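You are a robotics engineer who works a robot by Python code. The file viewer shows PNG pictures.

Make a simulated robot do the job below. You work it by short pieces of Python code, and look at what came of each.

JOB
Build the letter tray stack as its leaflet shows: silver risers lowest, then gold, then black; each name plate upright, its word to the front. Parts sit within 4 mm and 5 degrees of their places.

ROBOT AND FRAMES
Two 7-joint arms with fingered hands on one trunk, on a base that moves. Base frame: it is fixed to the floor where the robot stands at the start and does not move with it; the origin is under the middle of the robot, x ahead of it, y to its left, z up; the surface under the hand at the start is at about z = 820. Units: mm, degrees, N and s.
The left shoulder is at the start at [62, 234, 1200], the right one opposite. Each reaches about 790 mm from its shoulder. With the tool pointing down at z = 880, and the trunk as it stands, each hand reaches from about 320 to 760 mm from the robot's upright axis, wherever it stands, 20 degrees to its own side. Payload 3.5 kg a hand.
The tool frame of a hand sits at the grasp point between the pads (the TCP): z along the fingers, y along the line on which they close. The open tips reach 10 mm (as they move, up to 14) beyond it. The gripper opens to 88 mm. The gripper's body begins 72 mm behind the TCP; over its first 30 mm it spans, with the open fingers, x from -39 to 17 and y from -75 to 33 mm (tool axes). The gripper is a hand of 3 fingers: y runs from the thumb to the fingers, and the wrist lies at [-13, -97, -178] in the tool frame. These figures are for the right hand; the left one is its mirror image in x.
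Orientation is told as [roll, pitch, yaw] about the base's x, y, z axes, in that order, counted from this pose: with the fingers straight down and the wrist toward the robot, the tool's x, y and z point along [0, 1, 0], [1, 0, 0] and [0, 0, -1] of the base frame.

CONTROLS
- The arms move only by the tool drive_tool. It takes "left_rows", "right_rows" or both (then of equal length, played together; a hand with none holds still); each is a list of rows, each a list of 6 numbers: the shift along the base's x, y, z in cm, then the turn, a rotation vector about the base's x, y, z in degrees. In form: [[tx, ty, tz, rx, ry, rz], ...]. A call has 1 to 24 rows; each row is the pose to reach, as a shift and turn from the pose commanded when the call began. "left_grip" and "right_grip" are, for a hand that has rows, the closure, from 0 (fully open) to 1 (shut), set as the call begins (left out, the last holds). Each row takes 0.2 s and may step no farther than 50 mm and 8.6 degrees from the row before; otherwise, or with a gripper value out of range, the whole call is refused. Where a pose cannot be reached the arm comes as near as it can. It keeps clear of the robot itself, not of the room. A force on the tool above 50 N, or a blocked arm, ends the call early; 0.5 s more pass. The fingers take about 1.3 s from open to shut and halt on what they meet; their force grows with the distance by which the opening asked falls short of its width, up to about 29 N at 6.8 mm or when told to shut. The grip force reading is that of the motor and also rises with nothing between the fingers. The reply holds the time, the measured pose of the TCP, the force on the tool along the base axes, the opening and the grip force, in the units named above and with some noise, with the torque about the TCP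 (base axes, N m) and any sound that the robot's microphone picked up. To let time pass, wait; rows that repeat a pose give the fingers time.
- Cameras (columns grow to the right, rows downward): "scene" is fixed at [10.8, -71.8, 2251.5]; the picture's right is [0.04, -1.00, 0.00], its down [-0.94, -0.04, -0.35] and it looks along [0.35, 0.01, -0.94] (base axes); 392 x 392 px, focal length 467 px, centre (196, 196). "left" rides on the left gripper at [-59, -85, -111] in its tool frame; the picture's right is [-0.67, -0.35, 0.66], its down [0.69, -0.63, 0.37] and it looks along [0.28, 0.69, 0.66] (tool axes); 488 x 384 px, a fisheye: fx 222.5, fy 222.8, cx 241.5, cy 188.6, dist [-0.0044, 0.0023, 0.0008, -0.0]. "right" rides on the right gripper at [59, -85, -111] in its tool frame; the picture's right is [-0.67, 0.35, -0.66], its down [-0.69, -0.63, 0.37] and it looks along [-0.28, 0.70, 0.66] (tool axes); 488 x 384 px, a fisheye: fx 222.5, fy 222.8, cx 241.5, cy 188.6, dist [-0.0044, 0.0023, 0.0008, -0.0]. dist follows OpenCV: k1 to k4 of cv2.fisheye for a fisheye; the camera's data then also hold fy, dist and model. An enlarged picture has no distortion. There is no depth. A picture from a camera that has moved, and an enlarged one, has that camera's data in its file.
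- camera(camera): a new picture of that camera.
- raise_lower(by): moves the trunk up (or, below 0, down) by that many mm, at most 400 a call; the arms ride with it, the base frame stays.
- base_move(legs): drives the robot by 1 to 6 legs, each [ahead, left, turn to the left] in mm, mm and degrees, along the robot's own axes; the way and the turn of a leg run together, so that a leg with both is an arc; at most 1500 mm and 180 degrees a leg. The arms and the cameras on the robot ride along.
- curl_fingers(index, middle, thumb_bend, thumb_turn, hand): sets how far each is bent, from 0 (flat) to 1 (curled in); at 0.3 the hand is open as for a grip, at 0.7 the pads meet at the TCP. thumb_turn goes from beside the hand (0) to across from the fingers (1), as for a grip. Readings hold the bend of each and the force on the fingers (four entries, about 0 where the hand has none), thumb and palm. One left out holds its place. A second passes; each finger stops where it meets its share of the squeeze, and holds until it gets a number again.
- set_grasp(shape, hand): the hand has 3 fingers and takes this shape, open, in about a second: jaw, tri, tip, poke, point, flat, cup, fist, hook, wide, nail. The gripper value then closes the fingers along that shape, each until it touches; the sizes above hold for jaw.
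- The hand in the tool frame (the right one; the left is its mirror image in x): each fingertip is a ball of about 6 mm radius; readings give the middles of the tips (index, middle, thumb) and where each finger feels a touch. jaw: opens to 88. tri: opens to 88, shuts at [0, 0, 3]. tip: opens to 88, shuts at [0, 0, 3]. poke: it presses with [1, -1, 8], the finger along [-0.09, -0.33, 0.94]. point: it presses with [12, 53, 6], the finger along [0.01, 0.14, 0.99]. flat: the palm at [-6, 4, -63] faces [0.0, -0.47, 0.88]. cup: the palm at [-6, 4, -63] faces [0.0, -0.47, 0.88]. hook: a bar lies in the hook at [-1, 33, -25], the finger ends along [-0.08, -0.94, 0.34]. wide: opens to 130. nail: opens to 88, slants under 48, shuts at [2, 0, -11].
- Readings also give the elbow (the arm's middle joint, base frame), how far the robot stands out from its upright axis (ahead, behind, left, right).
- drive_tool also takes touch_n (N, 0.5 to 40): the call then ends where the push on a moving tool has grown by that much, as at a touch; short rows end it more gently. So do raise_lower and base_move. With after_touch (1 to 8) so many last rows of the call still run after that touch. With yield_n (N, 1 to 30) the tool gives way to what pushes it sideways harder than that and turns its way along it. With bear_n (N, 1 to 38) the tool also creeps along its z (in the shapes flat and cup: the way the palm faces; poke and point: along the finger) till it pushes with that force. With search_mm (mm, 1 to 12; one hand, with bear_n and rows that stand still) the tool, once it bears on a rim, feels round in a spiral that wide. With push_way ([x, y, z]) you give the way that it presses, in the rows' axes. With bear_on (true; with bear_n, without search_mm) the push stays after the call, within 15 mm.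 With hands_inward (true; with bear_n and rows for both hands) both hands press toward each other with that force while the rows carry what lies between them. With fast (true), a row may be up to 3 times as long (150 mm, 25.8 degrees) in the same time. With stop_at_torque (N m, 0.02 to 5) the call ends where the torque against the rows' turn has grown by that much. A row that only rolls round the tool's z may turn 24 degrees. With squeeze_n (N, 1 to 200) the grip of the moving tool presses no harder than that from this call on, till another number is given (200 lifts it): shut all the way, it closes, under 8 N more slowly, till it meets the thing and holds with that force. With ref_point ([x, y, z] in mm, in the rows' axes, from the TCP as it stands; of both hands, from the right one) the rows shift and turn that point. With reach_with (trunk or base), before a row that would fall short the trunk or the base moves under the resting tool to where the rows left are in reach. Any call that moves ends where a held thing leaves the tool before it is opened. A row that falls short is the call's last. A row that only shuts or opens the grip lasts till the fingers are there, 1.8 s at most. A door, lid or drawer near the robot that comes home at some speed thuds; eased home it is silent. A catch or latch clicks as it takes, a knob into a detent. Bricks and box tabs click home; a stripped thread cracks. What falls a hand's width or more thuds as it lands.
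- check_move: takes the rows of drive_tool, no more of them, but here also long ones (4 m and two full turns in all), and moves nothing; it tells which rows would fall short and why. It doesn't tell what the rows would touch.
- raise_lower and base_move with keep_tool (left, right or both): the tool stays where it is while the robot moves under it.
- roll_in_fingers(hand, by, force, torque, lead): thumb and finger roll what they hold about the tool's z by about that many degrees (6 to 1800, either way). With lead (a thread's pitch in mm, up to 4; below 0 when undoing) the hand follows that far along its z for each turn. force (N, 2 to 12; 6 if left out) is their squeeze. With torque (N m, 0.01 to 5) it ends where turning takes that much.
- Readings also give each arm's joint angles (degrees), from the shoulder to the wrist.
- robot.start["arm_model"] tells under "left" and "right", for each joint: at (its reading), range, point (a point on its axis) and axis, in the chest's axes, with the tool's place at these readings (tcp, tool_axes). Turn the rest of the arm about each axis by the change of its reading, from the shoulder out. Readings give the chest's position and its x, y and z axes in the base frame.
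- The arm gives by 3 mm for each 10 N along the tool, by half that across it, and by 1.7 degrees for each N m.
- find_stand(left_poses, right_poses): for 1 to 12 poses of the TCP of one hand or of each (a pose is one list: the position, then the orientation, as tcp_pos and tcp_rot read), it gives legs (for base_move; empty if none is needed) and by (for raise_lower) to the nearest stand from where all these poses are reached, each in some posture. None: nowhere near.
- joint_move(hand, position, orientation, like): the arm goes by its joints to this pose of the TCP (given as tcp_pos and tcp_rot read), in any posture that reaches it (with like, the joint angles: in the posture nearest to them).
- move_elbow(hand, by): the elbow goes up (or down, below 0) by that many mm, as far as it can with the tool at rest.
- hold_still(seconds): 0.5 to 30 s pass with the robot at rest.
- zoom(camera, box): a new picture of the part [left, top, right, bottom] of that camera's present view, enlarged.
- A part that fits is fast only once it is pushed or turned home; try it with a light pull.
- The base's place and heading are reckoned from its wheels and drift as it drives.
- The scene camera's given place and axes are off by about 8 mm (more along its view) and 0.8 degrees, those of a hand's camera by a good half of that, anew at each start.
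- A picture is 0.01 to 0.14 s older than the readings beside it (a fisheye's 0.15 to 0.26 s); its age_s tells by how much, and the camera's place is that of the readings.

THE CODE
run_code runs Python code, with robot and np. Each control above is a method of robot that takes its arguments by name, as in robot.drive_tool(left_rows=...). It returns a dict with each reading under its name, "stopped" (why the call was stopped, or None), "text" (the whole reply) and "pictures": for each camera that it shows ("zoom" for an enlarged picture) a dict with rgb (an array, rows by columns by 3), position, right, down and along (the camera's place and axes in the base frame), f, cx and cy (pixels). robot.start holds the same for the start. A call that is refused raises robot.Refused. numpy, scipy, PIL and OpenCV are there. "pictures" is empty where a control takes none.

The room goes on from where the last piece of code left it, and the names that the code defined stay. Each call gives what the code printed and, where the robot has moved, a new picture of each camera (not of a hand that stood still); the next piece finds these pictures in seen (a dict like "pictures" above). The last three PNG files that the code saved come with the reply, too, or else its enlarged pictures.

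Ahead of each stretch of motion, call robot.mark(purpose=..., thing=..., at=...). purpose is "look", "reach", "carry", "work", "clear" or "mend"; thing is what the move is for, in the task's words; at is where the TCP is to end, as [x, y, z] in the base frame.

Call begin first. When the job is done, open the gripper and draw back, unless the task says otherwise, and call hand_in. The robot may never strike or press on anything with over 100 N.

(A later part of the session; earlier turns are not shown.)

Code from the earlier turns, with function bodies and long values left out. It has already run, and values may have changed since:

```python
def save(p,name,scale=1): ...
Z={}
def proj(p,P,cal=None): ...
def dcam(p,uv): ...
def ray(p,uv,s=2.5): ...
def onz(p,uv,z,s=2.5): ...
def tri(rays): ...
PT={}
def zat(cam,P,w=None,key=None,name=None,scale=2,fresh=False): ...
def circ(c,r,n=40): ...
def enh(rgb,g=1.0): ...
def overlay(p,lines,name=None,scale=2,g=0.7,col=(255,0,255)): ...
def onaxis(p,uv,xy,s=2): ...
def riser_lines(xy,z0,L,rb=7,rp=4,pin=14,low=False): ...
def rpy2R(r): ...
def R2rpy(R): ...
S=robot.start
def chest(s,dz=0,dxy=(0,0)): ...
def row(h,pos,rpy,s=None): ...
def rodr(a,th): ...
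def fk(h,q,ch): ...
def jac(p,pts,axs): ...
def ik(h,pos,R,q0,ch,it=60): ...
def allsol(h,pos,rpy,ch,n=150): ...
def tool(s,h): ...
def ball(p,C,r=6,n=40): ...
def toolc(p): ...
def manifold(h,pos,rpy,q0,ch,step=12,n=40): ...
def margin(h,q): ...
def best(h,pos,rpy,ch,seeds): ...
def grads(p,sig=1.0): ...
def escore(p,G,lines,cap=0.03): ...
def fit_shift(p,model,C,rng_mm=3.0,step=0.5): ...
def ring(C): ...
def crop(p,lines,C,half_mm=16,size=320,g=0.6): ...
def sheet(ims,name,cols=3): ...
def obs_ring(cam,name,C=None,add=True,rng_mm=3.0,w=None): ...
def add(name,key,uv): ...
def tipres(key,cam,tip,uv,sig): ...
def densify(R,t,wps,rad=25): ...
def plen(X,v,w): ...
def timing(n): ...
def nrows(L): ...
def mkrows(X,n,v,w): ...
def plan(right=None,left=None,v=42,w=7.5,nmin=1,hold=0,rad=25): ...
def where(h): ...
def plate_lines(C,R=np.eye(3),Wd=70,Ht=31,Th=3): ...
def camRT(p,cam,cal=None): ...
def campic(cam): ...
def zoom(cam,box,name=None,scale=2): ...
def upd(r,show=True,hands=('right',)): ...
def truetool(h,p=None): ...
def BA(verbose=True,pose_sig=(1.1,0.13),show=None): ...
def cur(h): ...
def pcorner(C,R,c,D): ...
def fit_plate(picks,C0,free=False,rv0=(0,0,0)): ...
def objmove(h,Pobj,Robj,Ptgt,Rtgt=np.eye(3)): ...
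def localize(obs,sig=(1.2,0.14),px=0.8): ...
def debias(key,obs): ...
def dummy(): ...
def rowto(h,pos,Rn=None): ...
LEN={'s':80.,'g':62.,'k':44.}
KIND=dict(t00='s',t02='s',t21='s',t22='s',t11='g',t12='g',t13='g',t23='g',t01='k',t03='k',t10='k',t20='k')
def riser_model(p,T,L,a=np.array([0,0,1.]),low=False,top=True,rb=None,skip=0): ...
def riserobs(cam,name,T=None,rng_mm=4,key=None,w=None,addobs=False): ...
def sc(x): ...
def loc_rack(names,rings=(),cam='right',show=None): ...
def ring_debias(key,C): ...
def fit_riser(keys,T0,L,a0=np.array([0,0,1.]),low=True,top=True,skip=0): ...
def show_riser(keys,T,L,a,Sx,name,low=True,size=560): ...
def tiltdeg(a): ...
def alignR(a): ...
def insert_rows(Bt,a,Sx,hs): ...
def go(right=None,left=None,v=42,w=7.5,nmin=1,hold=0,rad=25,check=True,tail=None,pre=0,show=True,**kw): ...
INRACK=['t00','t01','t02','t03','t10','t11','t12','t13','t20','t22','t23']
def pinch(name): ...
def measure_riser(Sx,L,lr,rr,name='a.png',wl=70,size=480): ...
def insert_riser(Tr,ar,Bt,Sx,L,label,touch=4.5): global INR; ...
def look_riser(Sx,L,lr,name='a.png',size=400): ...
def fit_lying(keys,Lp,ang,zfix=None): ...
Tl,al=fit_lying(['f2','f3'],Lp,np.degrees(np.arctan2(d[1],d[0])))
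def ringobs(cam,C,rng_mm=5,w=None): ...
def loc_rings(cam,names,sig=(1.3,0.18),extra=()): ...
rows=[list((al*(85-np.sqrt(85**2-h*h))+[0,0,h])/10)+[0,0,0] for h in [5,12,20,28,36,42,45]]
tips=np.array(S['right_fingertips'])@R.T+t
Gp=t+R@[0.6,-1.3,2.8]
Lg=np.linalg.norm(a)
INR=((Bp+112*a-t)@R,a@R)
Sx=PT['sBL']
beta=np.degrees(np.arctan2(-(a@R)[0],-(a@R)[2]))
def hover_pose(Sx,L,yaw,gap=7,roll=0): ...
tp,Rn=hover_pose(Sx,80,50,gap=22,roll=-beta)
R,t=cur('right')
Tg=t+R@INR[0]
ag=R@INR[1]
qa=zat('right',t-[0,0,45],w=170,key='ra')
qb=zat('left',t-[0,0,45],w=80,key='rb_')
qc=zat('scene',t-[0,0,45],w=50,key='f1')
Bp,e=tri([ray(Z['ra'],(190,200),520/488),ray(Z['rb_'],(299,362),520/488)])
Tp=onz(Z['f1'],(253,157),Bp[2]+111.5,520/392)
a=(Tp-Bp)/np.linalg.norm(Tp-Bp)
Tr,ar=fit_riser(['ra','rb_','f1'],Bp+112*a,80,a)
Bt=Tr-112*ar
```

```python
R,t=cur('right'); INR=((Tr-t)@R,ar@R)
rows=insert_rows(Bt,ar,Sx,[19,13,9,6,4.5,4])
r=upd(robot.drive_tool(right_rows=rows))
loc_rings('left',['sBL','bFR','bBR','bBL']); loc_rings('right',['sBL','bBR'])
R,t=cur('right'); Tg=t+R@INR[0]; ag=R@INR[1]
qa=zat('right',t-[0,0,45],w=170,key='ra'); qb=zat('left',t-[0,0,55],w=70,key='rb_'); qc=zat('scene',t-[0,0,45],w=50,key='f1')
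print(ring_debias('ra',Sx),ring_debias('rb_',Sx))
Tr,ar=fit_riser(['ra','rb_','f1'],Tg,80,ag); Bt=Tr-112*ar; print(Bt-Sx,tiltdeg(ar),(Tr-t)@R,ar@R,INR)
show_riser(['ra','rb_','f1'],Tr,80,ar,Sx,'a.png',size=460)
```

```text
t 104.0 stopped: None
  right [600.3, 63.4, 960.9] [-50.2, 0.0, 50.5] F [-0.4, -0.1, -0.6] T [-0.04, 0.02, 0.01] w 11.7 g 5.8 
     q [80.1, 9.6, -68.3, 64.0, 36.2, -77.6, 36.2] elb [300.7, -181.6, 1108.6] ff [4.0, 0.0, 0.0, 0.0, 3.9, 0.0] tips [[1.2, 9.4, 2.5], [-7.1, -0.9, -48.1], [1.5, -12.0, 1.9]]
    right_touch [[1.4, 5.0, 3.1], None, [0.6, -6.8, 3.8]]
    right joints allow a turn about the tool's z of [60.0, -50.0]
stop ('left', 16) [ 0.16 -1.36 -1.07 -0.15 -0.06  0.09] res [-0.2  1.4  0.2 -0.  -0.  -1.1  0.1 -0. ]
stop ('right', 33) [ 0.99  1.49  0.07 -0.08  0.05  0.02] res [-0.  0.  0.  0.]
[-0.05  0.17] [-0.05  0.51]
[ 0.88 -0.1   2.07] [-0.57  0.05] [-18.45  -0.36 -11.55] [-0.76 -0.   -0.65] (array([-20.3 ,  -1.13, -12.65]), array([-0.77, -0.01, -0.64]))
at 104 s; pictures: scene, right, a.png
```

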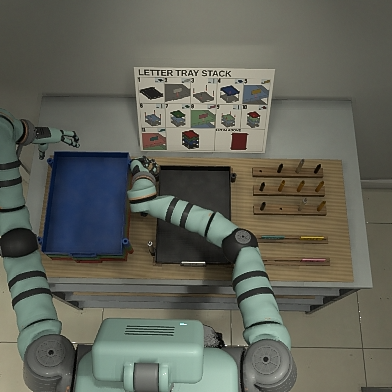

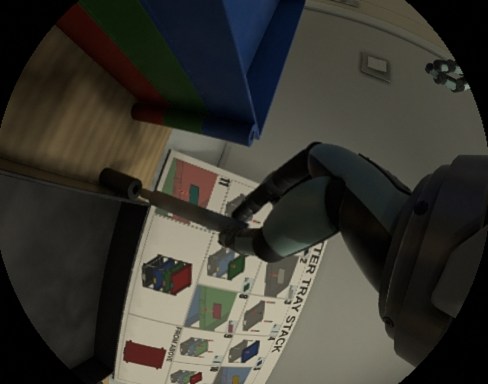

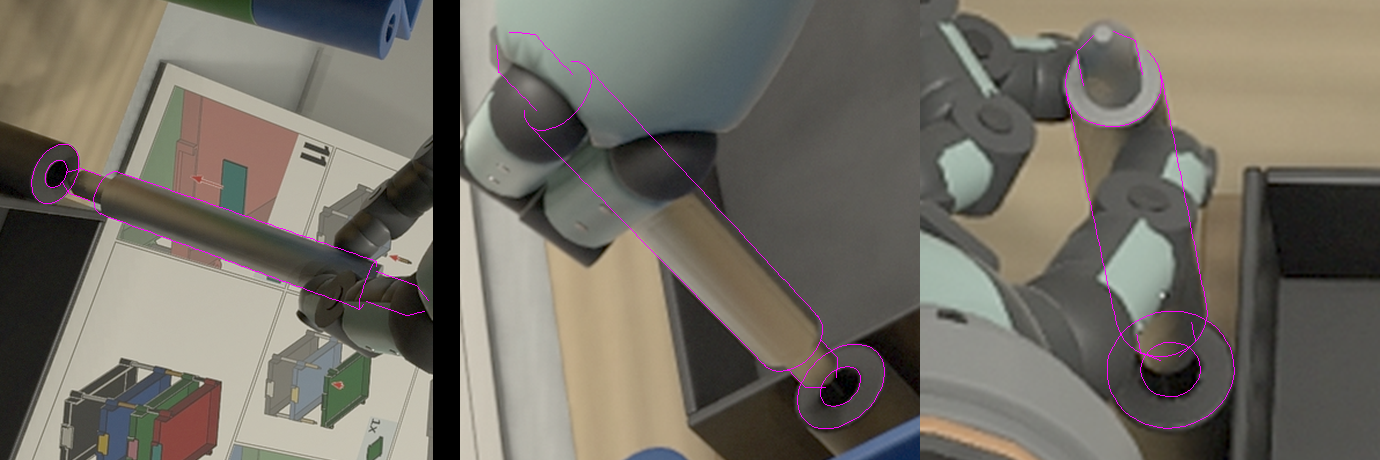

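```python
R,t=cur('right'); print(t[2]-20)
r=upd(robot.drive_tool(right_rows=[[-0.02,-0.05,-d/10,0,0,0] for d in [2,5,8,12,16,19,21,23,24]],touch_n=2.5)); where('right')
look_riser(Sx,80,['bFR','bBR','bBL'])
```

```text
942.0966806474481
t 106.3 stopped: stopped in row 9 (right hand): the force on the tool changed by as much as was asked; the commanded pose now lies on the row's line, as far along as the tool got
  right [600.5, 65.2, 941.4] [-50.2, 0.0, 50.5] F [0.4, 1.1, 0.5] T [0.01, -0.03, -0.01] w 11.9 g 5.9 
     q [78.7, 8.3, -69.4, 61.7, 33.8, -75.1, 36.7] elb [299.5, -179.9, 1097.7] ff [3.5, 0.1, 0.0, 0.1, 3.5, 0.1] tips [[1.2, 7.8, 2.8], [-7.1, -0.9, -48.1], [1.5, -11.0, 2.1]]
    right_touch [[0.0, 4.7, 3.2], None, [-0.5, -7.1, 3.1]]
    right joints allow a turn about the tool's z of [60.0, -50.0]
    stopped in row 9 (right hand) the force on the tool changed by as much as was asked; the commanded pose now lies on the row's line, as far along as the tool got
  cam-pose right [601.07  66.1  940.1 ] [-50.17   0.07  50.46]
stop ('left', 16) [ 0.24 -0.37 -1.03 -0.01 -0.07  0.03] res [-0.3  0.2  0.2 -0.5  0.   0.4]
at 106 s; pictures: scene, right, a.png
```

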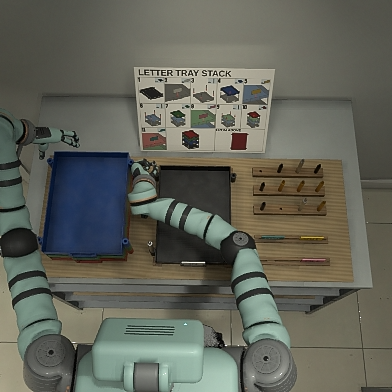

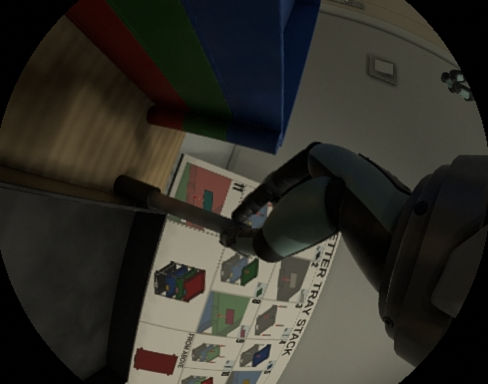

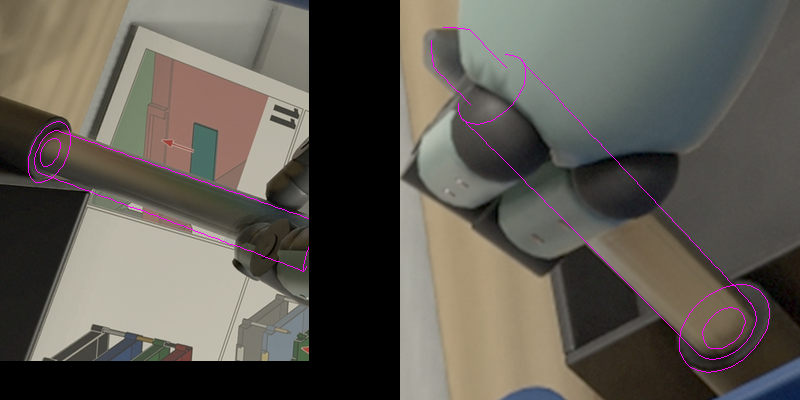

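```python
robot.mark(purpose='reach',thing='silver riser 3',at=[629,-398,923])
R,t=cur('right'); T=PT['t02']
r=go(right=[(t+[-8,4,55],None,25),([T[0]-10,T[1]+10,990],[0,0,0],25),([T[0]+0.7,T[1]-0.8,923.5],[0,0,0])],pre=2,tail=[6,4,2],right_grip=0.67,v=46,w=8)
def at_rack(name,others,rings=()):
    R,t=loc_rack([name]+others,rings); T=PT[name]; L=LEN[KIND[name]]; print('riser in tool',(T-[0,0,23]-t)@R)
    q=zat('right',t-[0,0,20],w=130,key='g4'); return overlay(q,riser_model(q,T,L),None,1.0,g=0.6)
def standing(Sx,L,lr):
    loc_rings('left',lr); q=zat('left',Sx+[0,0,48],w=60,key='g4l'); return overlay(q,riser_model(q,Sx+[0,0,L+16],L),None,1.0,g=0.6)
sheet([at_rack('t02',['t01','t11','t10','t03']),standing(PT['sBL'],80,['bFR','bBR','sBR','bBL'])],'a.png')
```

```text
t 112.1 stopped: None
  right [626.4, -397.6, 924.3] [0.0, 0.1, 0.1] F [0.0, -0.1, -0.1] T [-0.01, -0.02, 0.05] w 30.3 g 0.0 
     q [57.4, 50.7, -32.1, 56.1, 76.3, -67.9, 26.5] elb [235.6, -419.6, 1094.5] ff [0.1, 0.0, 0.0, 0.0, 0.0, 0.0] tips [[-0.3, 20.7, 2.5], [-7.1, -4.5, -39.6], [0.4, -21.2, 2.4]]
    right joints allow a turn about the tool's z of [80.0, -30.0]
stop ('right', 35) [ 0.03  0.5  -1.58 -0.09  0.11 -0.  ] res [ 0.8  0.2 -1.7 -0.8  0.1  0.6  1.1 -0.4  0.3  0.5]
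true tool [ 625.59 -398.79  924.36] [-0.05  0.12  0.02]
riser in tool [1.38 2.43 4.23]
stop ('left', 17) [ 0.29  0.14 -1.17 -0.17 -0.12  0.01] res [ 0.2  0.3 -0.1 -0.4 -0.2  0.3  0.1  0.1]
at 112 s; pictures: scene, right, a.png
```

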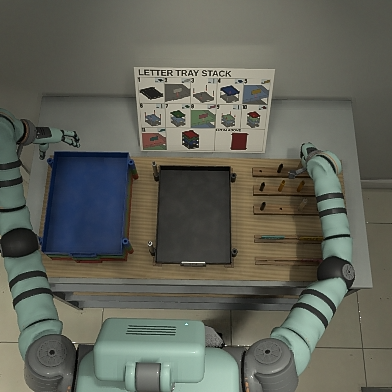

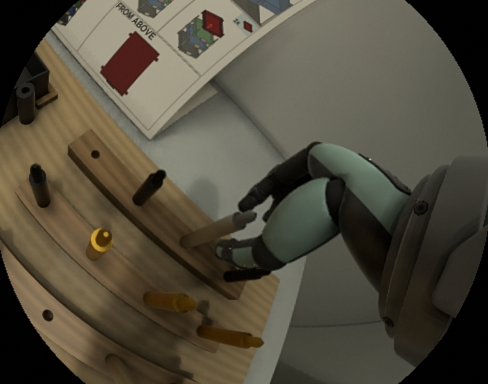

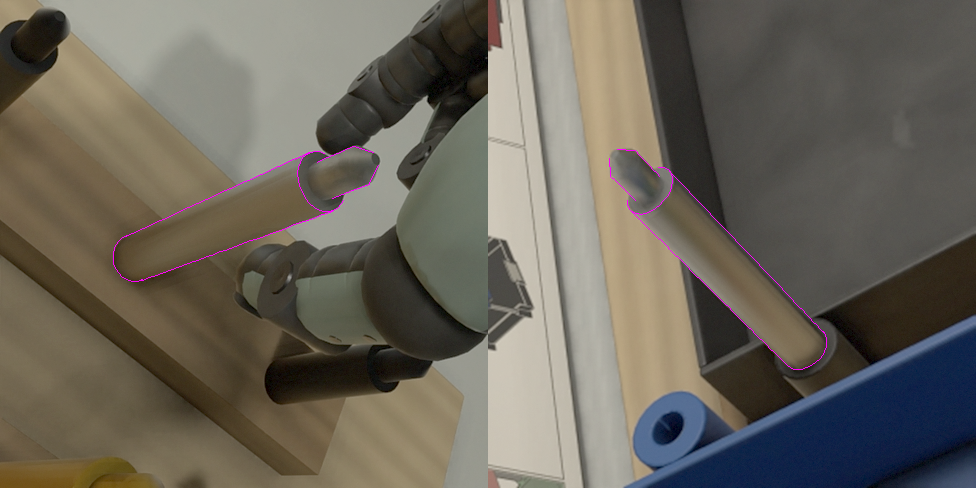

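```python
def pinch(name,sq=7,tgt=(0.9,-0.9,2.6)):
    R,t=cur('right'); G=PT[name]-[0,0,24]; e=(G-t)@R-tgt; d=R@e/10
    r=upd(robot.drive_tool(right_rows=[list(d)+[0,0,0]]*6,right_grip=1.0,squeeze_n=sq),False)
    print('pinch shift',d*10,'ff',r['right_finger forces'],'tips',r['right_fingertips'],'touch',r.get('right_touch'),'F',r['right_contact_force'],'w',r['right_gripper_width'])
    return r
r=pinch('t02')
sheet([at_rack('t02',['t01','t11','t10','t03'])],'a.png')
```

```text
pinch shift [ 3.33  0.48 -2.63] ff [5.4, 0.1, 0.0, 0.0, 5.7, 0.0] tips [[2.3, 8.6, 3.0], [-7.4, -2.8, -42.8], [-0.1, -12.3, 1.8]] touch [[0.6, 6.0, 3.0], None, [-0.1, -6.6, 2.4]] F [0.9, 0.2, -0.5] w 12.2
stop ('right', 36) [-0.4  -0.8  -0.12 -0.03  0.16  0.05] res [-3.1  4.7 -0.9 -1.   0.5  0.4  0.5 -0.8  1.9 -0. ]
true tool [ 629.38 -397.5   921.12] [0.01 0.06 0.02]
riser in tool [ 0.09 -1.36  0.99]
at 114 s; pictures: scene, right, a.png
```

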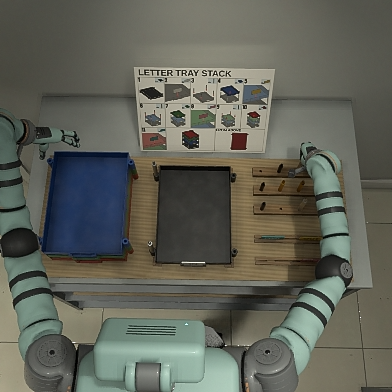

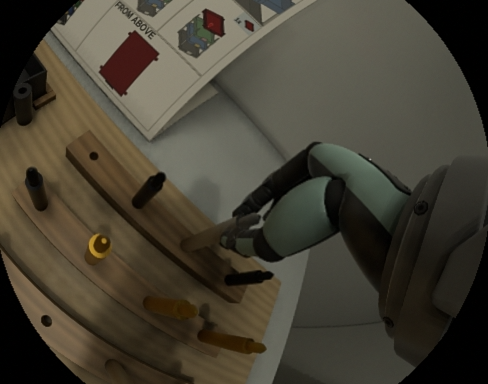

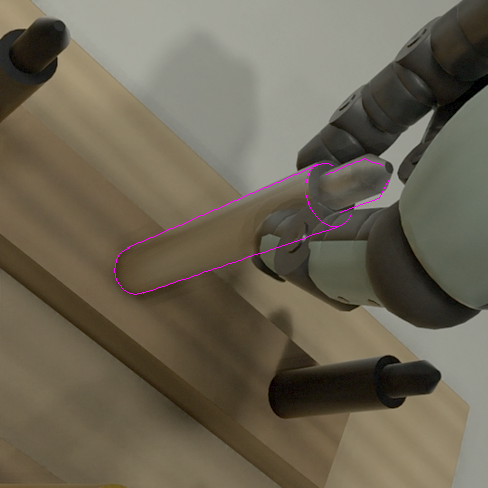

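```python
def carry_riser(name,Sx,label,zc,yaw,lr,rr,via=(),gap=6,tilt=0.025,wl=70):
    global INR
    L=LEN[KIND[name]]; R,t=cur('right')
    top=(PT[name]-t)@R; a=np.array([0,tilt,-1.]); INR=(np.array([0.4,-1.2+tilt*24,top[2]]),a/np.linalg.norm(a))
    tp,Rn=hover_pose(Sx,L,yaw,gap)
    robot.mark(purpose='carry',thing=label,at=(tp-[0,0,gap+16]).tolist())
    zs=max(zc,tp[2]+27)
    r=go(right=[([t[0],t[1],zc],None,18)]+list(via)+[([tp[0],tp[1],zs],Rn,15),(tp,Rn)],tail=[6,4,2],show=False,v=44)
    print(r['stopped'],'ff',r['right_finger forces'],r['right_fingertips'],r.get('right_touch'),r['right_joint angles'],r['right_elbow'])
    INRACK.remove(name)
    return measure_riser(Sx,L,lr,rr,wl=wl)
INRACK.remove('t00')
Sx=PT['sBR']; Tr,ar,Bt=carry_riser('t02',Sx,'silver riser 3',1018,20,['sBR','bFR','bBR','sFR'],['sBR'],wl=56)
```

```text
None ff [2.6, 0.1, 0.0, 0.1, 2.6, 0.0] [[-0.5, 9.8, 3.6], [-7.2, -2.1, -45.4], [-0.1, -12.3, 1.8]] [[0.2, 6.1, 3.4], None, [-0.2, -7.5, 1.9]] [62.6, 42.3, -38.5, 76.3, 76.5, -77.9, 38.0] [265.5, -376.9, 1095.4]
stop ('left', 18) [ 0.27  0.81 -1.05 -0.13 -0.11 -0.02] res [-0.4  0.3  0.3  0.3  0.  -0.2 -0.  -0.1]
stop ('right', 37) [-0.23 -1.34  0.28  0.09 -0.01  0.03] res [-0.  -0.1]
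debias [-0.1   0.13] [-0.12  0.33]
   25.93 [ 0.57 -0.29  7.55] [1.53 0.27]
   25.93 [ 0.54 -0.28  7.57] [1.54 0.27]
   25.93 [ 0.54 -0.28  7.58] [1.53 0.27]
tool [ 605.86 -186.6   966.5 ] [ 0.26 -1.12 20.22] tilt [1.53 0.27] tip-socket [ 0.57 -0.29  7.55] in tool [ -0.14   0.96 -22.43] [-0.01  2.65]
at 117 s; pictures: scene, right, a.png
```

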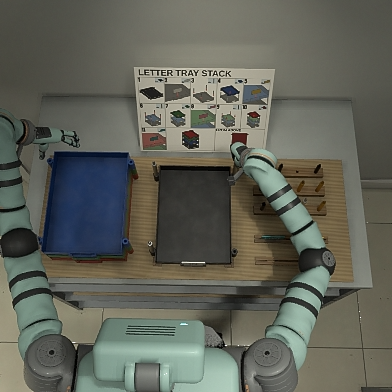

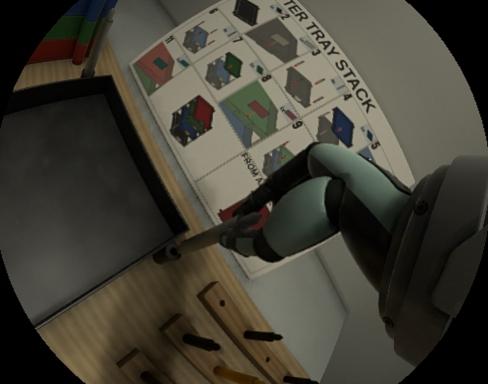

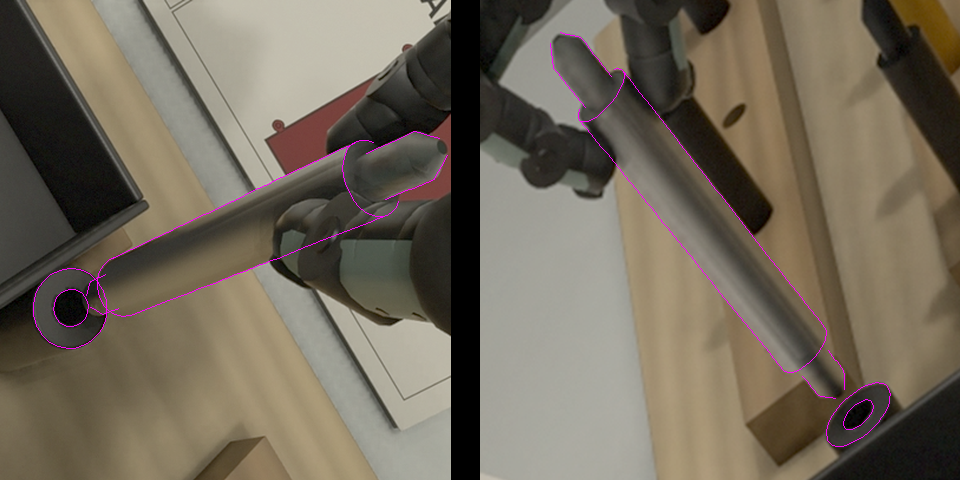

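```python
def insert_riser(Tr,ar,Bt,Sx,L,label,touch=2.5):
    global INR
    R,t=cur('right'); INR=((Tr-t)@R,ar@R); h0=Bt[2]-Sx[2]
    d0=(Sx-Bt)[:2]; Gp=Tr-24*ar; d1=(Sx-Gp)[:2]
    rows=[list((d0+(d1-d0)*f)/10)+[(h-h0)/10,0,0,0] for h,f in [(max(h0-2,3.5),0),(2.5,0),(0,0),(-3,0),(-6,.3),(-10,.6),(-13.5,.8),(-16,.8),(-18,.8),(-20,.8),(-21,.8)]]
    zh=t[2]-h0-16
    robot.mark(purpose='carry',thing=label,at=[float(Sx[0]),float(Sx[1]),float(zh)])
    r=upd(robot.drive_tool(right_rows=rows,touch_n=touch),False)
    R,t=cur('right'); print(r['stopped'],'\n tcp',r['right_tcp_pos'],t,R2rpy(R),'home z',round(zh,1),'F',r['right_contact_force'],r['right_fingertips'],r['right_finger forces'])
    return (r['right_tcp_pos'][2]+t[2])/2-zh
print(insert_riser(Tr,ar,Bt,Sx,80,'silver riser 3'))
look_riser(Sx,80,['bFR','bBR','sFR','bBL'])
```

```text
stopped in row 11 (right hand): the force on the tool changed by as much as was asked; the commanded pose now lies on the row's line, as far along as the tool got 
 tcp [603.4, -188.3, 943.2] [ 603.96 -189.42  943.12] [ 0.1  -1.21 20.21] home z 942.9 F [-0.4, 0.0, 1.2] [[0.6, 9.9, 3.7], [-7.2, -2.1, -45.4], [1.0, -12.4, 1.5]] [3.4, 0.0, 0.0, 0.0, 3.3, 0.0]
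0.2154689498205471
stop ('left', 18) [ 0.46  0.69 -1.27 -0.14 -0.11 -0.05] res [ 0.   0.3  0.1 -0.3 -0.3 -0.   0.   0.2]
at 119 s; pictures: scene, right, a.png
```

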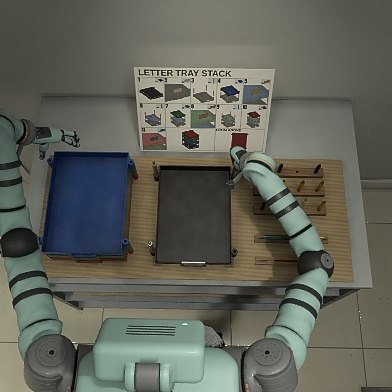

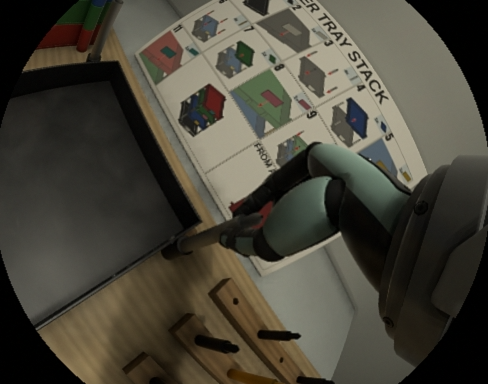

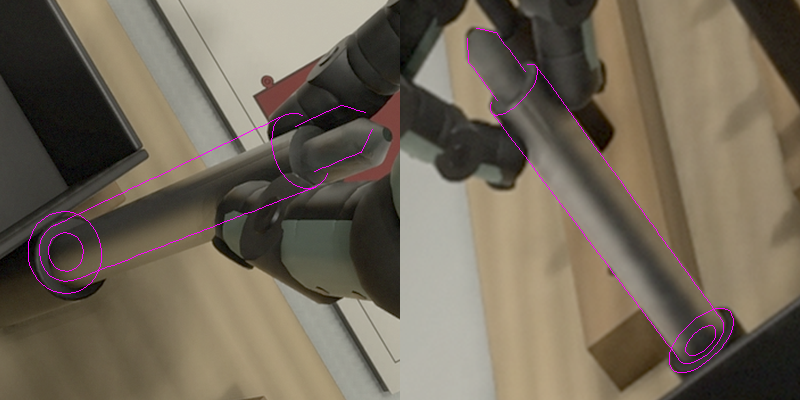

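```python
def to_rack(name,label,zc,via=(),yaw=0,left=None):
    R,t=cur('right'); T=PT[name]; g=np.array([T[0]+1.2,T[1]-0.8,T[2]-21])
    robot.mark(purpose='reach',thing=label,at=g.tolist())
    r=go(right=[([t[0],t[1],max(t[2]+50,zc)],None,22)]+list(via)+[([g[0],g[1],max(zc,g[2]+55)],[0,0,yaw],25),(g,[0,0,yaw])],pre=2,tail=[6,4,2],right_grip=0.64,v=46,w=8,show=False)
    print(r['stopped'],r['right_joint angles'],r['right_elbow'],r['right_gripper_width'])
to_rack('t22','silver riser 4',990)
sheet([at_rack('t22',['t11','t20','t10','t23']),standing(PT['sBR'],80,['bFR','bBR','sFR','bBL'])],'a.png')
```

```text
None [33.4, 70.3, -27.1, 96.8, 75.3, -68.6, 48.5] [125.2, -504.9, 1103.0] 30.9
stop ('right', 39) [ 0.57  0.54 -1.86  0.14 -0.03  0.01] res [ 0.3  0.4  0.1  0.  -0.5  0.2  0.3 -0.2 -0.2 -0.4]
true tool [ 497.27 -397.91  922.48] [-0.15 -0.21 -0.01]
riser in tool [0.62 0.93 2.28]
stop ('left', 19) [ 0.41  0.44 -1.24 -0.13 -0.1  -0.01] res [ 0.1  0.2  0.1 -0.3 -0.3  0.   0.   0.2]
at 123 s; pictures: scene, right, a.png
```

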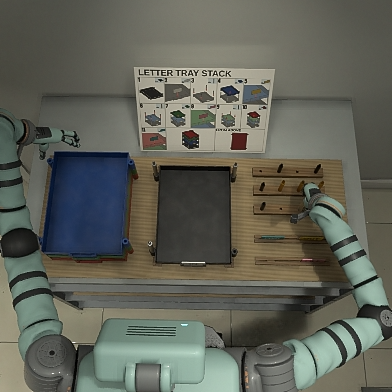

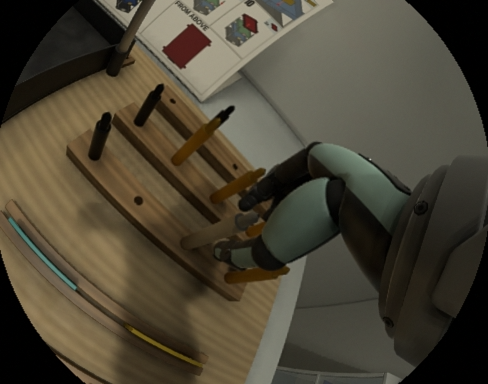

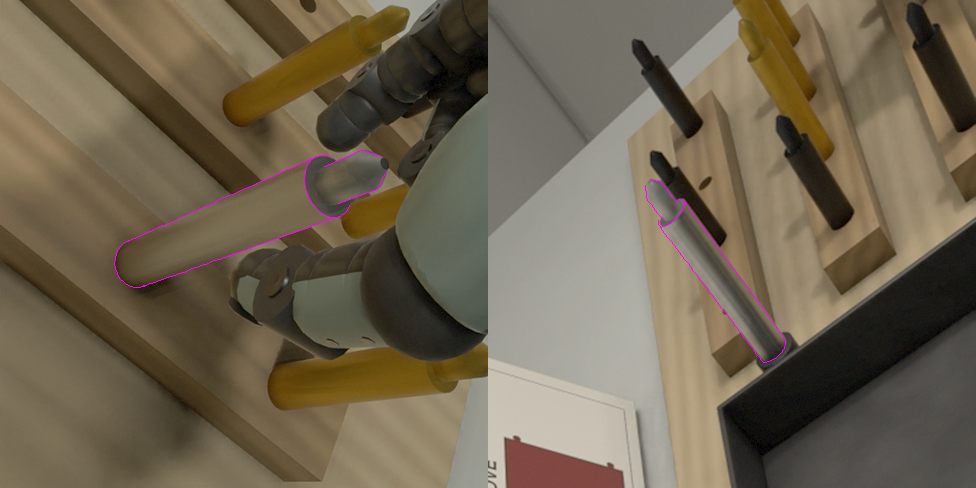

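```python
def pinch_ok(r):
    ff=r['right_finger forces']; tc=r.get('right_touch'); assert ff[0]>2 and ff[4]>2 and tc and tc[0] and tc[2]
r=pinch('t22',tgt=(0.7,-0.9,2.6)); pinch_ok(r)
Sx=PT['sFR']; Tr,ar,Bt=carry_riser('t22',Sx,'silver riser 4',990,25,['sFR','bFR','bBR','bBL'],['sFR'],tilt=0.04,wl=56)
```

```text
pinch shift [ 1.83 -0.08 -0.67] ff [6.3, 0.0, 0.0, 0.1, 6.2, 0.0] tips [[2.2, 7.0, 3.6], [-8.6, -3.2, -43.3], [-0.9, -12.4, 2.2]] touch [[0.9, 4.2, 3.8], None, [0.0, -8.7, 1.9]] F [0.4, 0.9, 0.4] w 7.6
None ff [6.5, 0.0, 0.0, 0.0, 6.3, 0.0] [[2.2, 7.0, 3.6], [-6.9, -1.5, -48.8], [2.0, -13.0, 1.9]] [[1.0, 4.1, 4.1], None, [1.2, -8.5, 2.1]] [37.1, 68.5, -34.2, 140.0, 73.5, -86.8, 72.9] [139.7, -496.8, 1098.6]
  rejected left sFR 8.0 4.7
stop ('left', 20) [ 0.35  0.54 -1.15 -0.1  -0.11 -0.01] res [-0.2  0.3 -0.  -0.4  0.2  0.3]
stop ('right', 41) [ 0.35  0.38 -0.01 -0.03  0.02 -0.02] res [0. 0.]
debias [-0.1   0.31] [-0.31 -0.11]
   24.7 [-3.19  3.37  6.66] [ 1.33 -1.92]
   24.69 [-3.2   3.33  6.71] [ 1.31 -1.9 ]
   24.62 [-3.41  3.37  6.85] [ 1.45 -1.92]
tool [ 354.08 -185.89  965.27] [-0.09 -2.23 24.63] tilt [ 1.33 -1.92] tip-socket [-3.19  3.37  6.66] in tool [ -0.57  -1.04 -22.8 ] [-2.39  2.64]
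at 128 s; pictures: scene, right, a.png
```

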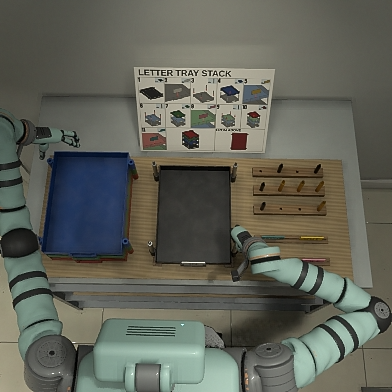

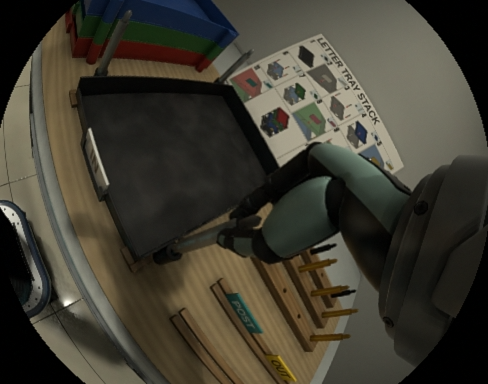

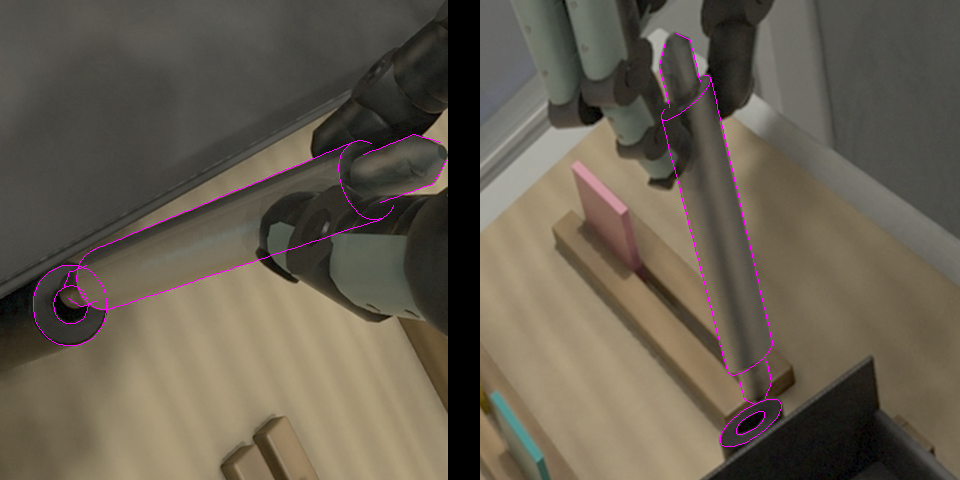

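```python
print(insert_riser(Tr,ar,Bt,Sx,80,'silver riser 4'))
look_riser(Sx,80,['bFR','bBR','bBL'])
```

```text
stopped in row 10 (right hand): the force on the tool changed by as much as was asked; the commanded pose now lies on the row's line, as far along as the tool got 
 tcp [355.3, -186.5, 944.4] [ 356.55 -187.04  942.73] [-0.02 -2.11 24.7 ] home z 942.6 F [-0.1, -0.3, 1.3] [[2.2, 7.0, 3.6], [-6.9, -1.5, -48.8], [2.0, -13.0, 1.9]] [6.7, 0.0, 0.1, 0.0, 6.5, 0.1]
0.9525665956377907
stop ('left', 21) [ 0.66  0.76 -1.59 -0.1  -0.11 -0.03] res [-0.1  0.4 -0.2 -0.4  0.3  0.3]
at 130 s; pictures: scene, right, a.png
```

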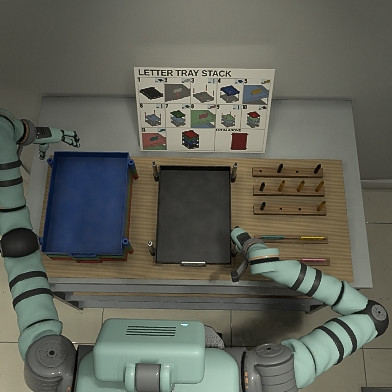

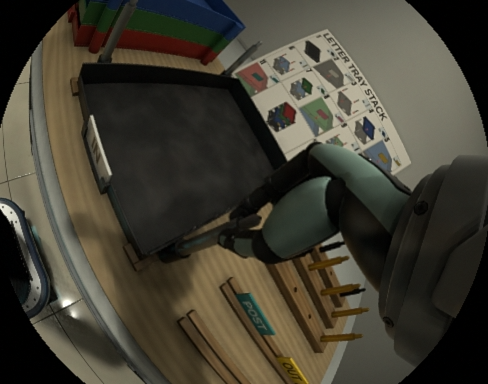

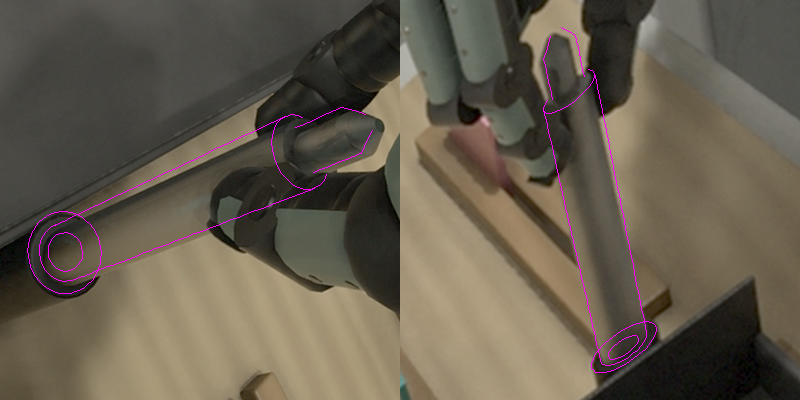

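```python
TC=np.mean([PT[k] for k in ['sFR','sFL','sBR','sBL']],0)-[0,0,40]; PC=np.mean([PT[k] for k in ['bFR','bFL','bBR','bBL']],0)-[0,0,40]; print(TC,PC)
SOCK={'FR':np.array([-124.85,-124.35,40]),'FL':np.array([-124.85,124.35,40]),'BR':np.array([124.85,-124.35,40]),'BL':np.array([124.85,124.35,40])}
RR,RL=rpy2R([0,5,0]),rpy2R([0,-10,0])
GR=np.array([-156.5,-54,13.6])-RR@[-1,-1.5,2]; GL=np.array([156.4,54,25])-RL@[1,-1.5,2]; print(GR,GL)
seq=[PC+[0,0,40],PC,PC+[0,0,72],TC+[0,0,152],TC+[0,0,120]]
print(robot.check_move(right_rows=[rowto('right',[356,-187,1005])]+[rowto('right',c+GR,RR) for c in seq],left_rows=[rowto('left',[600,310,1060],[0,-5,-40])]+[rowto('left',c+GL,RL) for c in seq])['text'])
robot.mark(purpose='reach',thing='blue tray',at=(PC+GR).tolist())
R,t=cur('right')
r=go(right=[([t[0],t[1],1008],None,25),([345,60,1012],[0,4,8],60),(PC+GR+[0,-10,85],RR,25),(PC+GR+[0,0,42],RR)],left=[(PC+GL+[-20,0,110],[0,-7,-18],40),(PC+GL+[0,0,42],RL)],pre=2,tail=[5,2],right_grip=0.62,left_grip=0.6)
r=upd(robot.set_grasp(shape='jaw',hand='right'),False)
```

```text
[478.  -62.5 829.5] [483.26 256.99 909.77]
[-154.83  -53.     15.46] [157.53  53.    27.23]
every row is in reach
left fingertips at the last pose, as now bent (base frame): [[684.0, -15.0, 984.0], [685.0, -1.0, 983.0], [586.0, -10.0, 967.0]]
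right fingertips at the last pose, as now bent (base frame): [[329.0, -113.0, 960.0], [324.0, -122.0, 1014.0], [309.0, -113.0, 964.0]]
t 135.8 stopped: None
  right [328.1, 203.6, 966.6] [0.1, 5.2, 0.2] F [0.1, -0.1, 0.3] T [0.02, 0.0, -0.03] w 35.8 g 0.1 
     q [101.3, -2.8, -79.7, 81.9, 94.8, -110.6, 141.9] elb [283.3, -95.2, 1191.3] ff [0.0, 0.1, 0.0, 0.1, 0.1, 0.0] tips [[-0.5, 23.2, 3.4], [-6.0, -2.4, -39.9], [-0.3, -24.6, 2.1]]
  left [640.6, 308.6, 980.5] [0.0, -10.2, -0.2] F [-0.4, 1.0, -0.6] T [0.01, 0.02, -0.02] w 35.7 g 0.2 
     q [51.7, 28.3, -0.1, 72.9, 47.1, -84.7, 31.4] elb [245.5, 342.7, 1027.4] ff [0.1, 0.1, 0.0, 0.0, 0.0, 0.0] tips [[-5.6, 23.4, 2.8], [8.8, 23.3, 3.5], [0.1, -23.8, 2.0]]
    left joints allow a turn about the tool's z of [50.0, -30.0]
    right joints allow a turn about the tool's z of [10.0, -150.0]
at 137 s; pictures: scene, right, left
```

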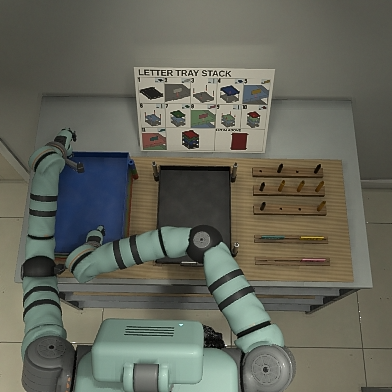

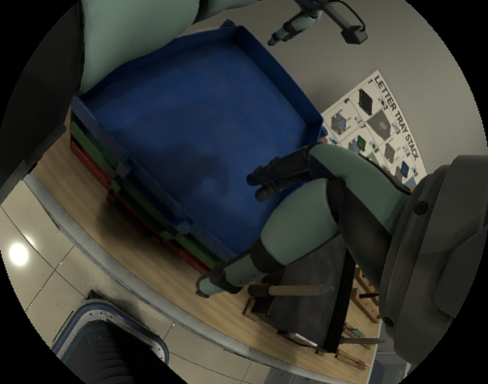

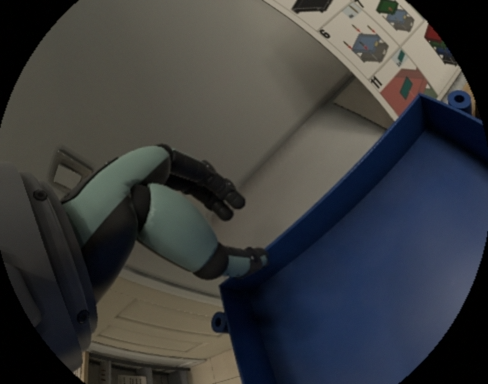

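```python
np.set_printoptions(precision=0)
for q in manifold('left',S['left_tcp_pos'],S['left_tcp_rot'],S['left_joint angles'],chest(S),step=22): print(q,fk('left',q,chest(S))[2][3])
np.set_printoptions(precision=2)
robot.mark(purpose='reach',thing='blue tray (left elbow up, clear of the tray)',at=(PC+GL).tolist())
r=upd(robot.move_elbow(hand='left',by=140),hands=('left',))
def tray_lines(C,R=np.eye(3),inner=True):
    seg=lambda a,b,n=24:np.linspace(C+R@np.array(a,float),C+R@np.array(b,float),n)
    ls=[seg([-157.5,115,40],[157.4,115,40]),seg([-157.5,-115,40],[157.4,-115,40]),seg([157.4,115,40],[157.4,-115,40]),seg([155.4,113,40],[155.4,-113,40]),seg([-157.5,113,22.3],[-157.5,-113,22.3]),seg([-155.5,113,22.3],[-155.5,-113,22.3]),seg([-157.5,115,0],[-157.5,-115,0]),seg([155.4,113,3.3],[155.4,-113,3.3])]
    for sg in (1,-1): ls+=[seg([-164.2,sg*39.3,22.3],[-164.2,sg*29.3,22.3],2),seg([-164.2,sg*39.3,22.3],[-164.2,sg*39.3,0],2),seg([-164.2,sg*39.3,22.3],[-157.5,sg*39.3,22.3],2)]
    for v in SOCK.values(): ls+=[(circ([0,0,0],r)+v)@R.T+C for r in (9.15,4.3)]
    return ls
loc_rings('left',['bBL','bBR']); loc_rings('right',['bFL','bBL','bBR','bFR'])
ims=[]
for h,G in (('right',GR),('left',GL)):
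    R,t=cur(h); print(h,t,R2rpy(R),'target',PC+G); q=zat(h,PC+G,w=150,key='t'+h); ims.append(overlay(q,tray_lines(PC),None,1.6,0.6))
sheet(ims,'a.png')
```

```text
[ 108.   54. -131.   73.   80.  -19.   71.] [ 274.  378. 1286.]
[ 100.   59. -115.   73.   79.  -28.   66.] [ 266.  403. 1259.]
[ 91.  61. -98.  73.  76. -37.  62.] [ 259.  420. 1229.]
[ 81.  61. -81.  73.  74. -46.  59.] [ 254.  430. 1196.]
[ 72.  59. -64.  73.  71. -54.  55.] [ 249.  432. 1161.]
[ 64.  54. -47.  73.  67. -62.  51.] [ 246.  426. 1123.]
[ 57.  47. -31.  72.  61. -71.  45.] [ 245.  409. 1086.]
[ 54.  38. -15.  72.  55. -78.  39.] [ 246.  381. 1052.]
[ 52.  28.  -1.  72.  47. -84.  31.] [ 250.  343. 1028.]
[ 53.  18.  14.  72.  37. -88.  22.] [ 255.  301. 1015.]
[ 56.   9.  27.  72.  27. -89.  13.] [ 262.  258. 1016.]
[ 61.   2.  41.  72.  17. -89.   2.] [ 269.  220. 1028.]
[ 68.  -4.  55.  73.   7. -86.  -8.] [ 277.  187. 1048.]
[ 75.  -8.  70.  73.  -2. -82. -18.] [ 284.  162. 1075.]
[ 83. -10.  84.  73. -11. -77. -27.] [ 290.  145. 1106.]
[ 91.  -9.  99.  73. -20. -71. -37.] [ 296.  135. 1140.]
[ 99.  -7. 113.  73. -29. -64. -46.] [ 300.  133. 1175.]
[106.  -3. 127.  73. -37. -56. -56.] [ 304.  140. 1211.]
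[112.   2. 140.  72. -46. -48. -65.] [ 306.  155. 1245.]
t 139.0 stopped: None
  left [641.0, 308.1, 981.0] [0.2, -10.3, -0.1] F [-0.1, 0.3, 0.2] T [0.0, 0.02, 0.02] w 35.7 g 0.1 
     q [72.6, 60.0, -65.2, 74.2, 70.9, -53.2, 56.1] elb [245.0, 431.1, 1168.2] ff [0.0, 0.0, 0.1, 0.0, 0.1, 0.1] tips [[-5.6, 23.4, 2.8], [8.8, 23.3, 3.5], [0.1, -23.8, 2.0]]
stop ('left', 23) [-1.55  0.12 -0.98 -0.04 -0.06  0.  ] res [-0.1  0.  -0.  -0.1]
  rejected right bFR 1.7 1.2
stop ('right', 44) [ 0.86  0.51 -0.53  0.14  0.06  0.  ] res [ 0.2  0.1 -0.4 -0.5  0.2  0.4]
right [327.63 204.35 967.4 ] [0.08 5.08 0.2 ] target [328.43 203.99 925.23]
left [640.71 308.18 982.01] [ -0.01 -10.18  -0.02] target [640.79 309.99 937.  ]
at 145 s; pictures: scene, a.png
```

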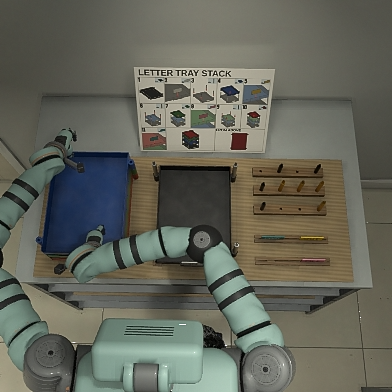

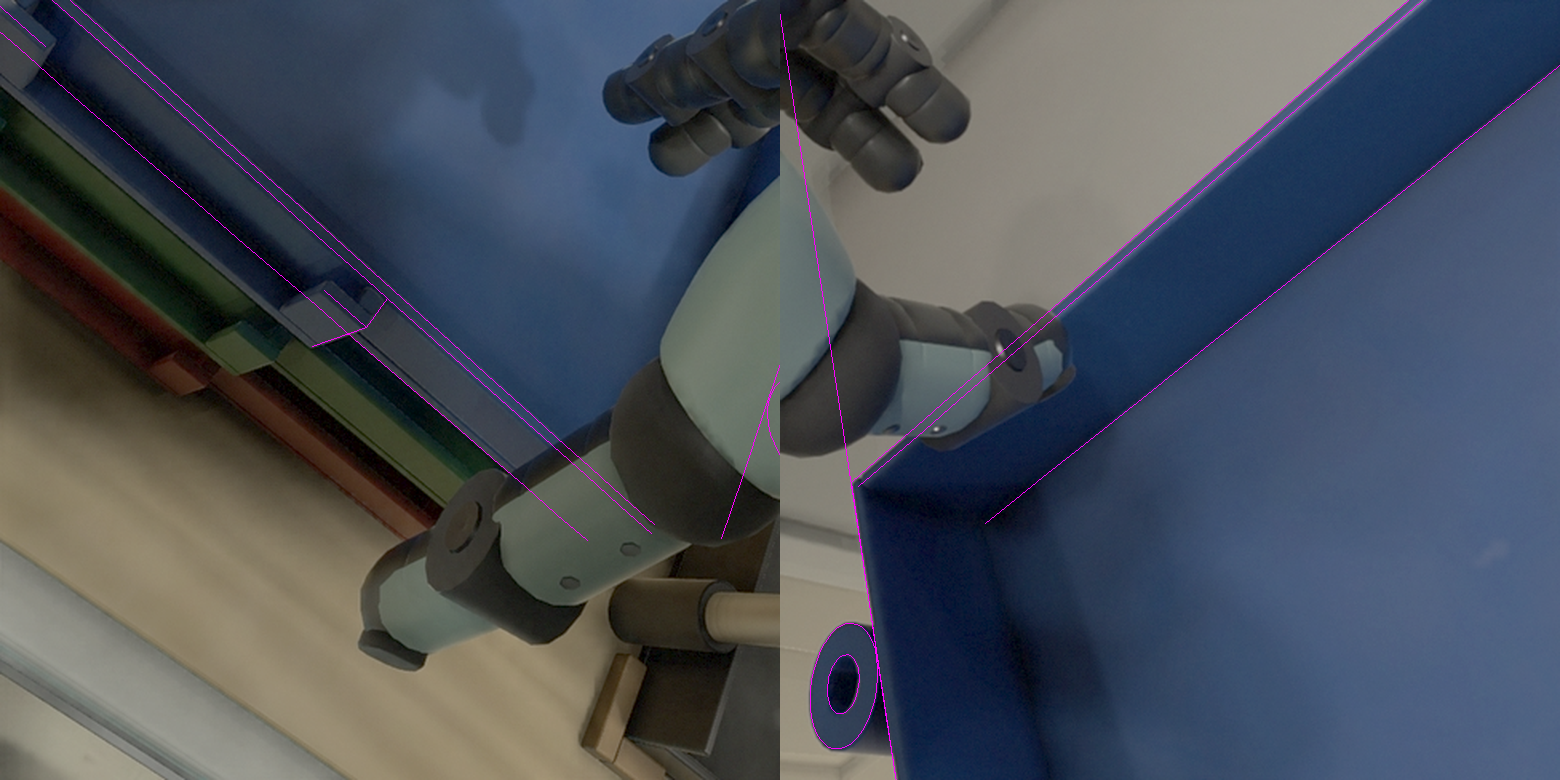

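```python
robot.mark(purpose='reach',thing='blue tray',at=(PC+GR).tolist())
r=go(right=[(PC+GR+[0,0,0.5],RR)],left=[(PC+GL,RL)],v=7,right_grip=0.77,left_grip=0.75,touch_n=3)
loc_rings('left',['bBL','bBR']); loc_rings('right',['bFL','bBL','bBR','bFR'])
ims=[]
for h,G in (('right',GR),('left',GL)):
    R,t=cur(h); print(h,t,R2rpy(R),'target',PC+G); tips=np.array(S[h+'_fingertips'])@R.T+t; print(tips-PC)
    q=zat(h,PC+G,w=100,key='t'+h); ims.append(overlay(q,tray_lines(PC)+[ball(q,c) for c in tips],None,1.2,0.6))
sheet(ims,'a.png')
```

```text
t 148.0 stopped: None
  right [327.6, 204.4, 926.0] [0.0, 5.2, 0.2] F [-0.1, -0.6, -0.4] T [0.04, -0.02, -0.05] w 21.3 g 0.0 
     q [103.5, -4.2, -88.4, 80.0, 92.6, -99.6, 140.9] elb [279.2, -83.9, 1193.4] ff [0.0, 0.1, 0.0, 0.0, 0.0, 0.0] tips [[5.2, 13.8, 3.4], [-8.8, 16.6, 3.1], [0.4, -15.2, 1.4]]
  left [639.7, 310.1, 935.1] [-0.1, -10.1, -0.1] F [0.1, -0.8, 0.1] T [0.0, -0.02, 0.0] w 19.5 g 0.2 
     q [69.5, 58.0, -67.0, 71.9, 66.4, -47.9, 56.5] elb [247.2, 426.3, 1145.7] ff [0.0, 0.0, 0.1, 0.0, 0.1, 0.0] tips [[-5.0, 17.4, 5.1], [8.9, 17.5, 4.6], [0.2, -17.9, 3.0]]
    left joints allow a turn about the tool's z of [10.0, -80.0]
    right joints allow a turn about the tool's z of [10.0, -150.0]
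  out of view left bBR
stop ('left', 24) [-1.65  0.18 -0.62 -0.03 -0.07  0.04] res [-0.1  0. ]
  out of view right bBL
stop ('right', 45) [ 0.98 -1.    0.12 -0.08 -0.07 -0.07] res [-0.1 -0.  -0.1  0.2  0.1 -0.1]
right [328.7  204.37 926.75] [-0.04  5.17  0.12] target [328.43 203.99 925.23]
[[-141.13  -47.4    12.35]
 [-138.29  -61.4    12.41]
 [-169.82  -52.26   16.96]]
left [639.6  311.85 936.9 ] [ -0.09 -10.02  -0.07] target [640.79 309.99 937.  ]
[[174.35  49.82  25.15]
 [174.38  63.73  25.64]
 [139.23  55.07  21.07]]
at 148 s; pictures: scene, right, left, a.png
```

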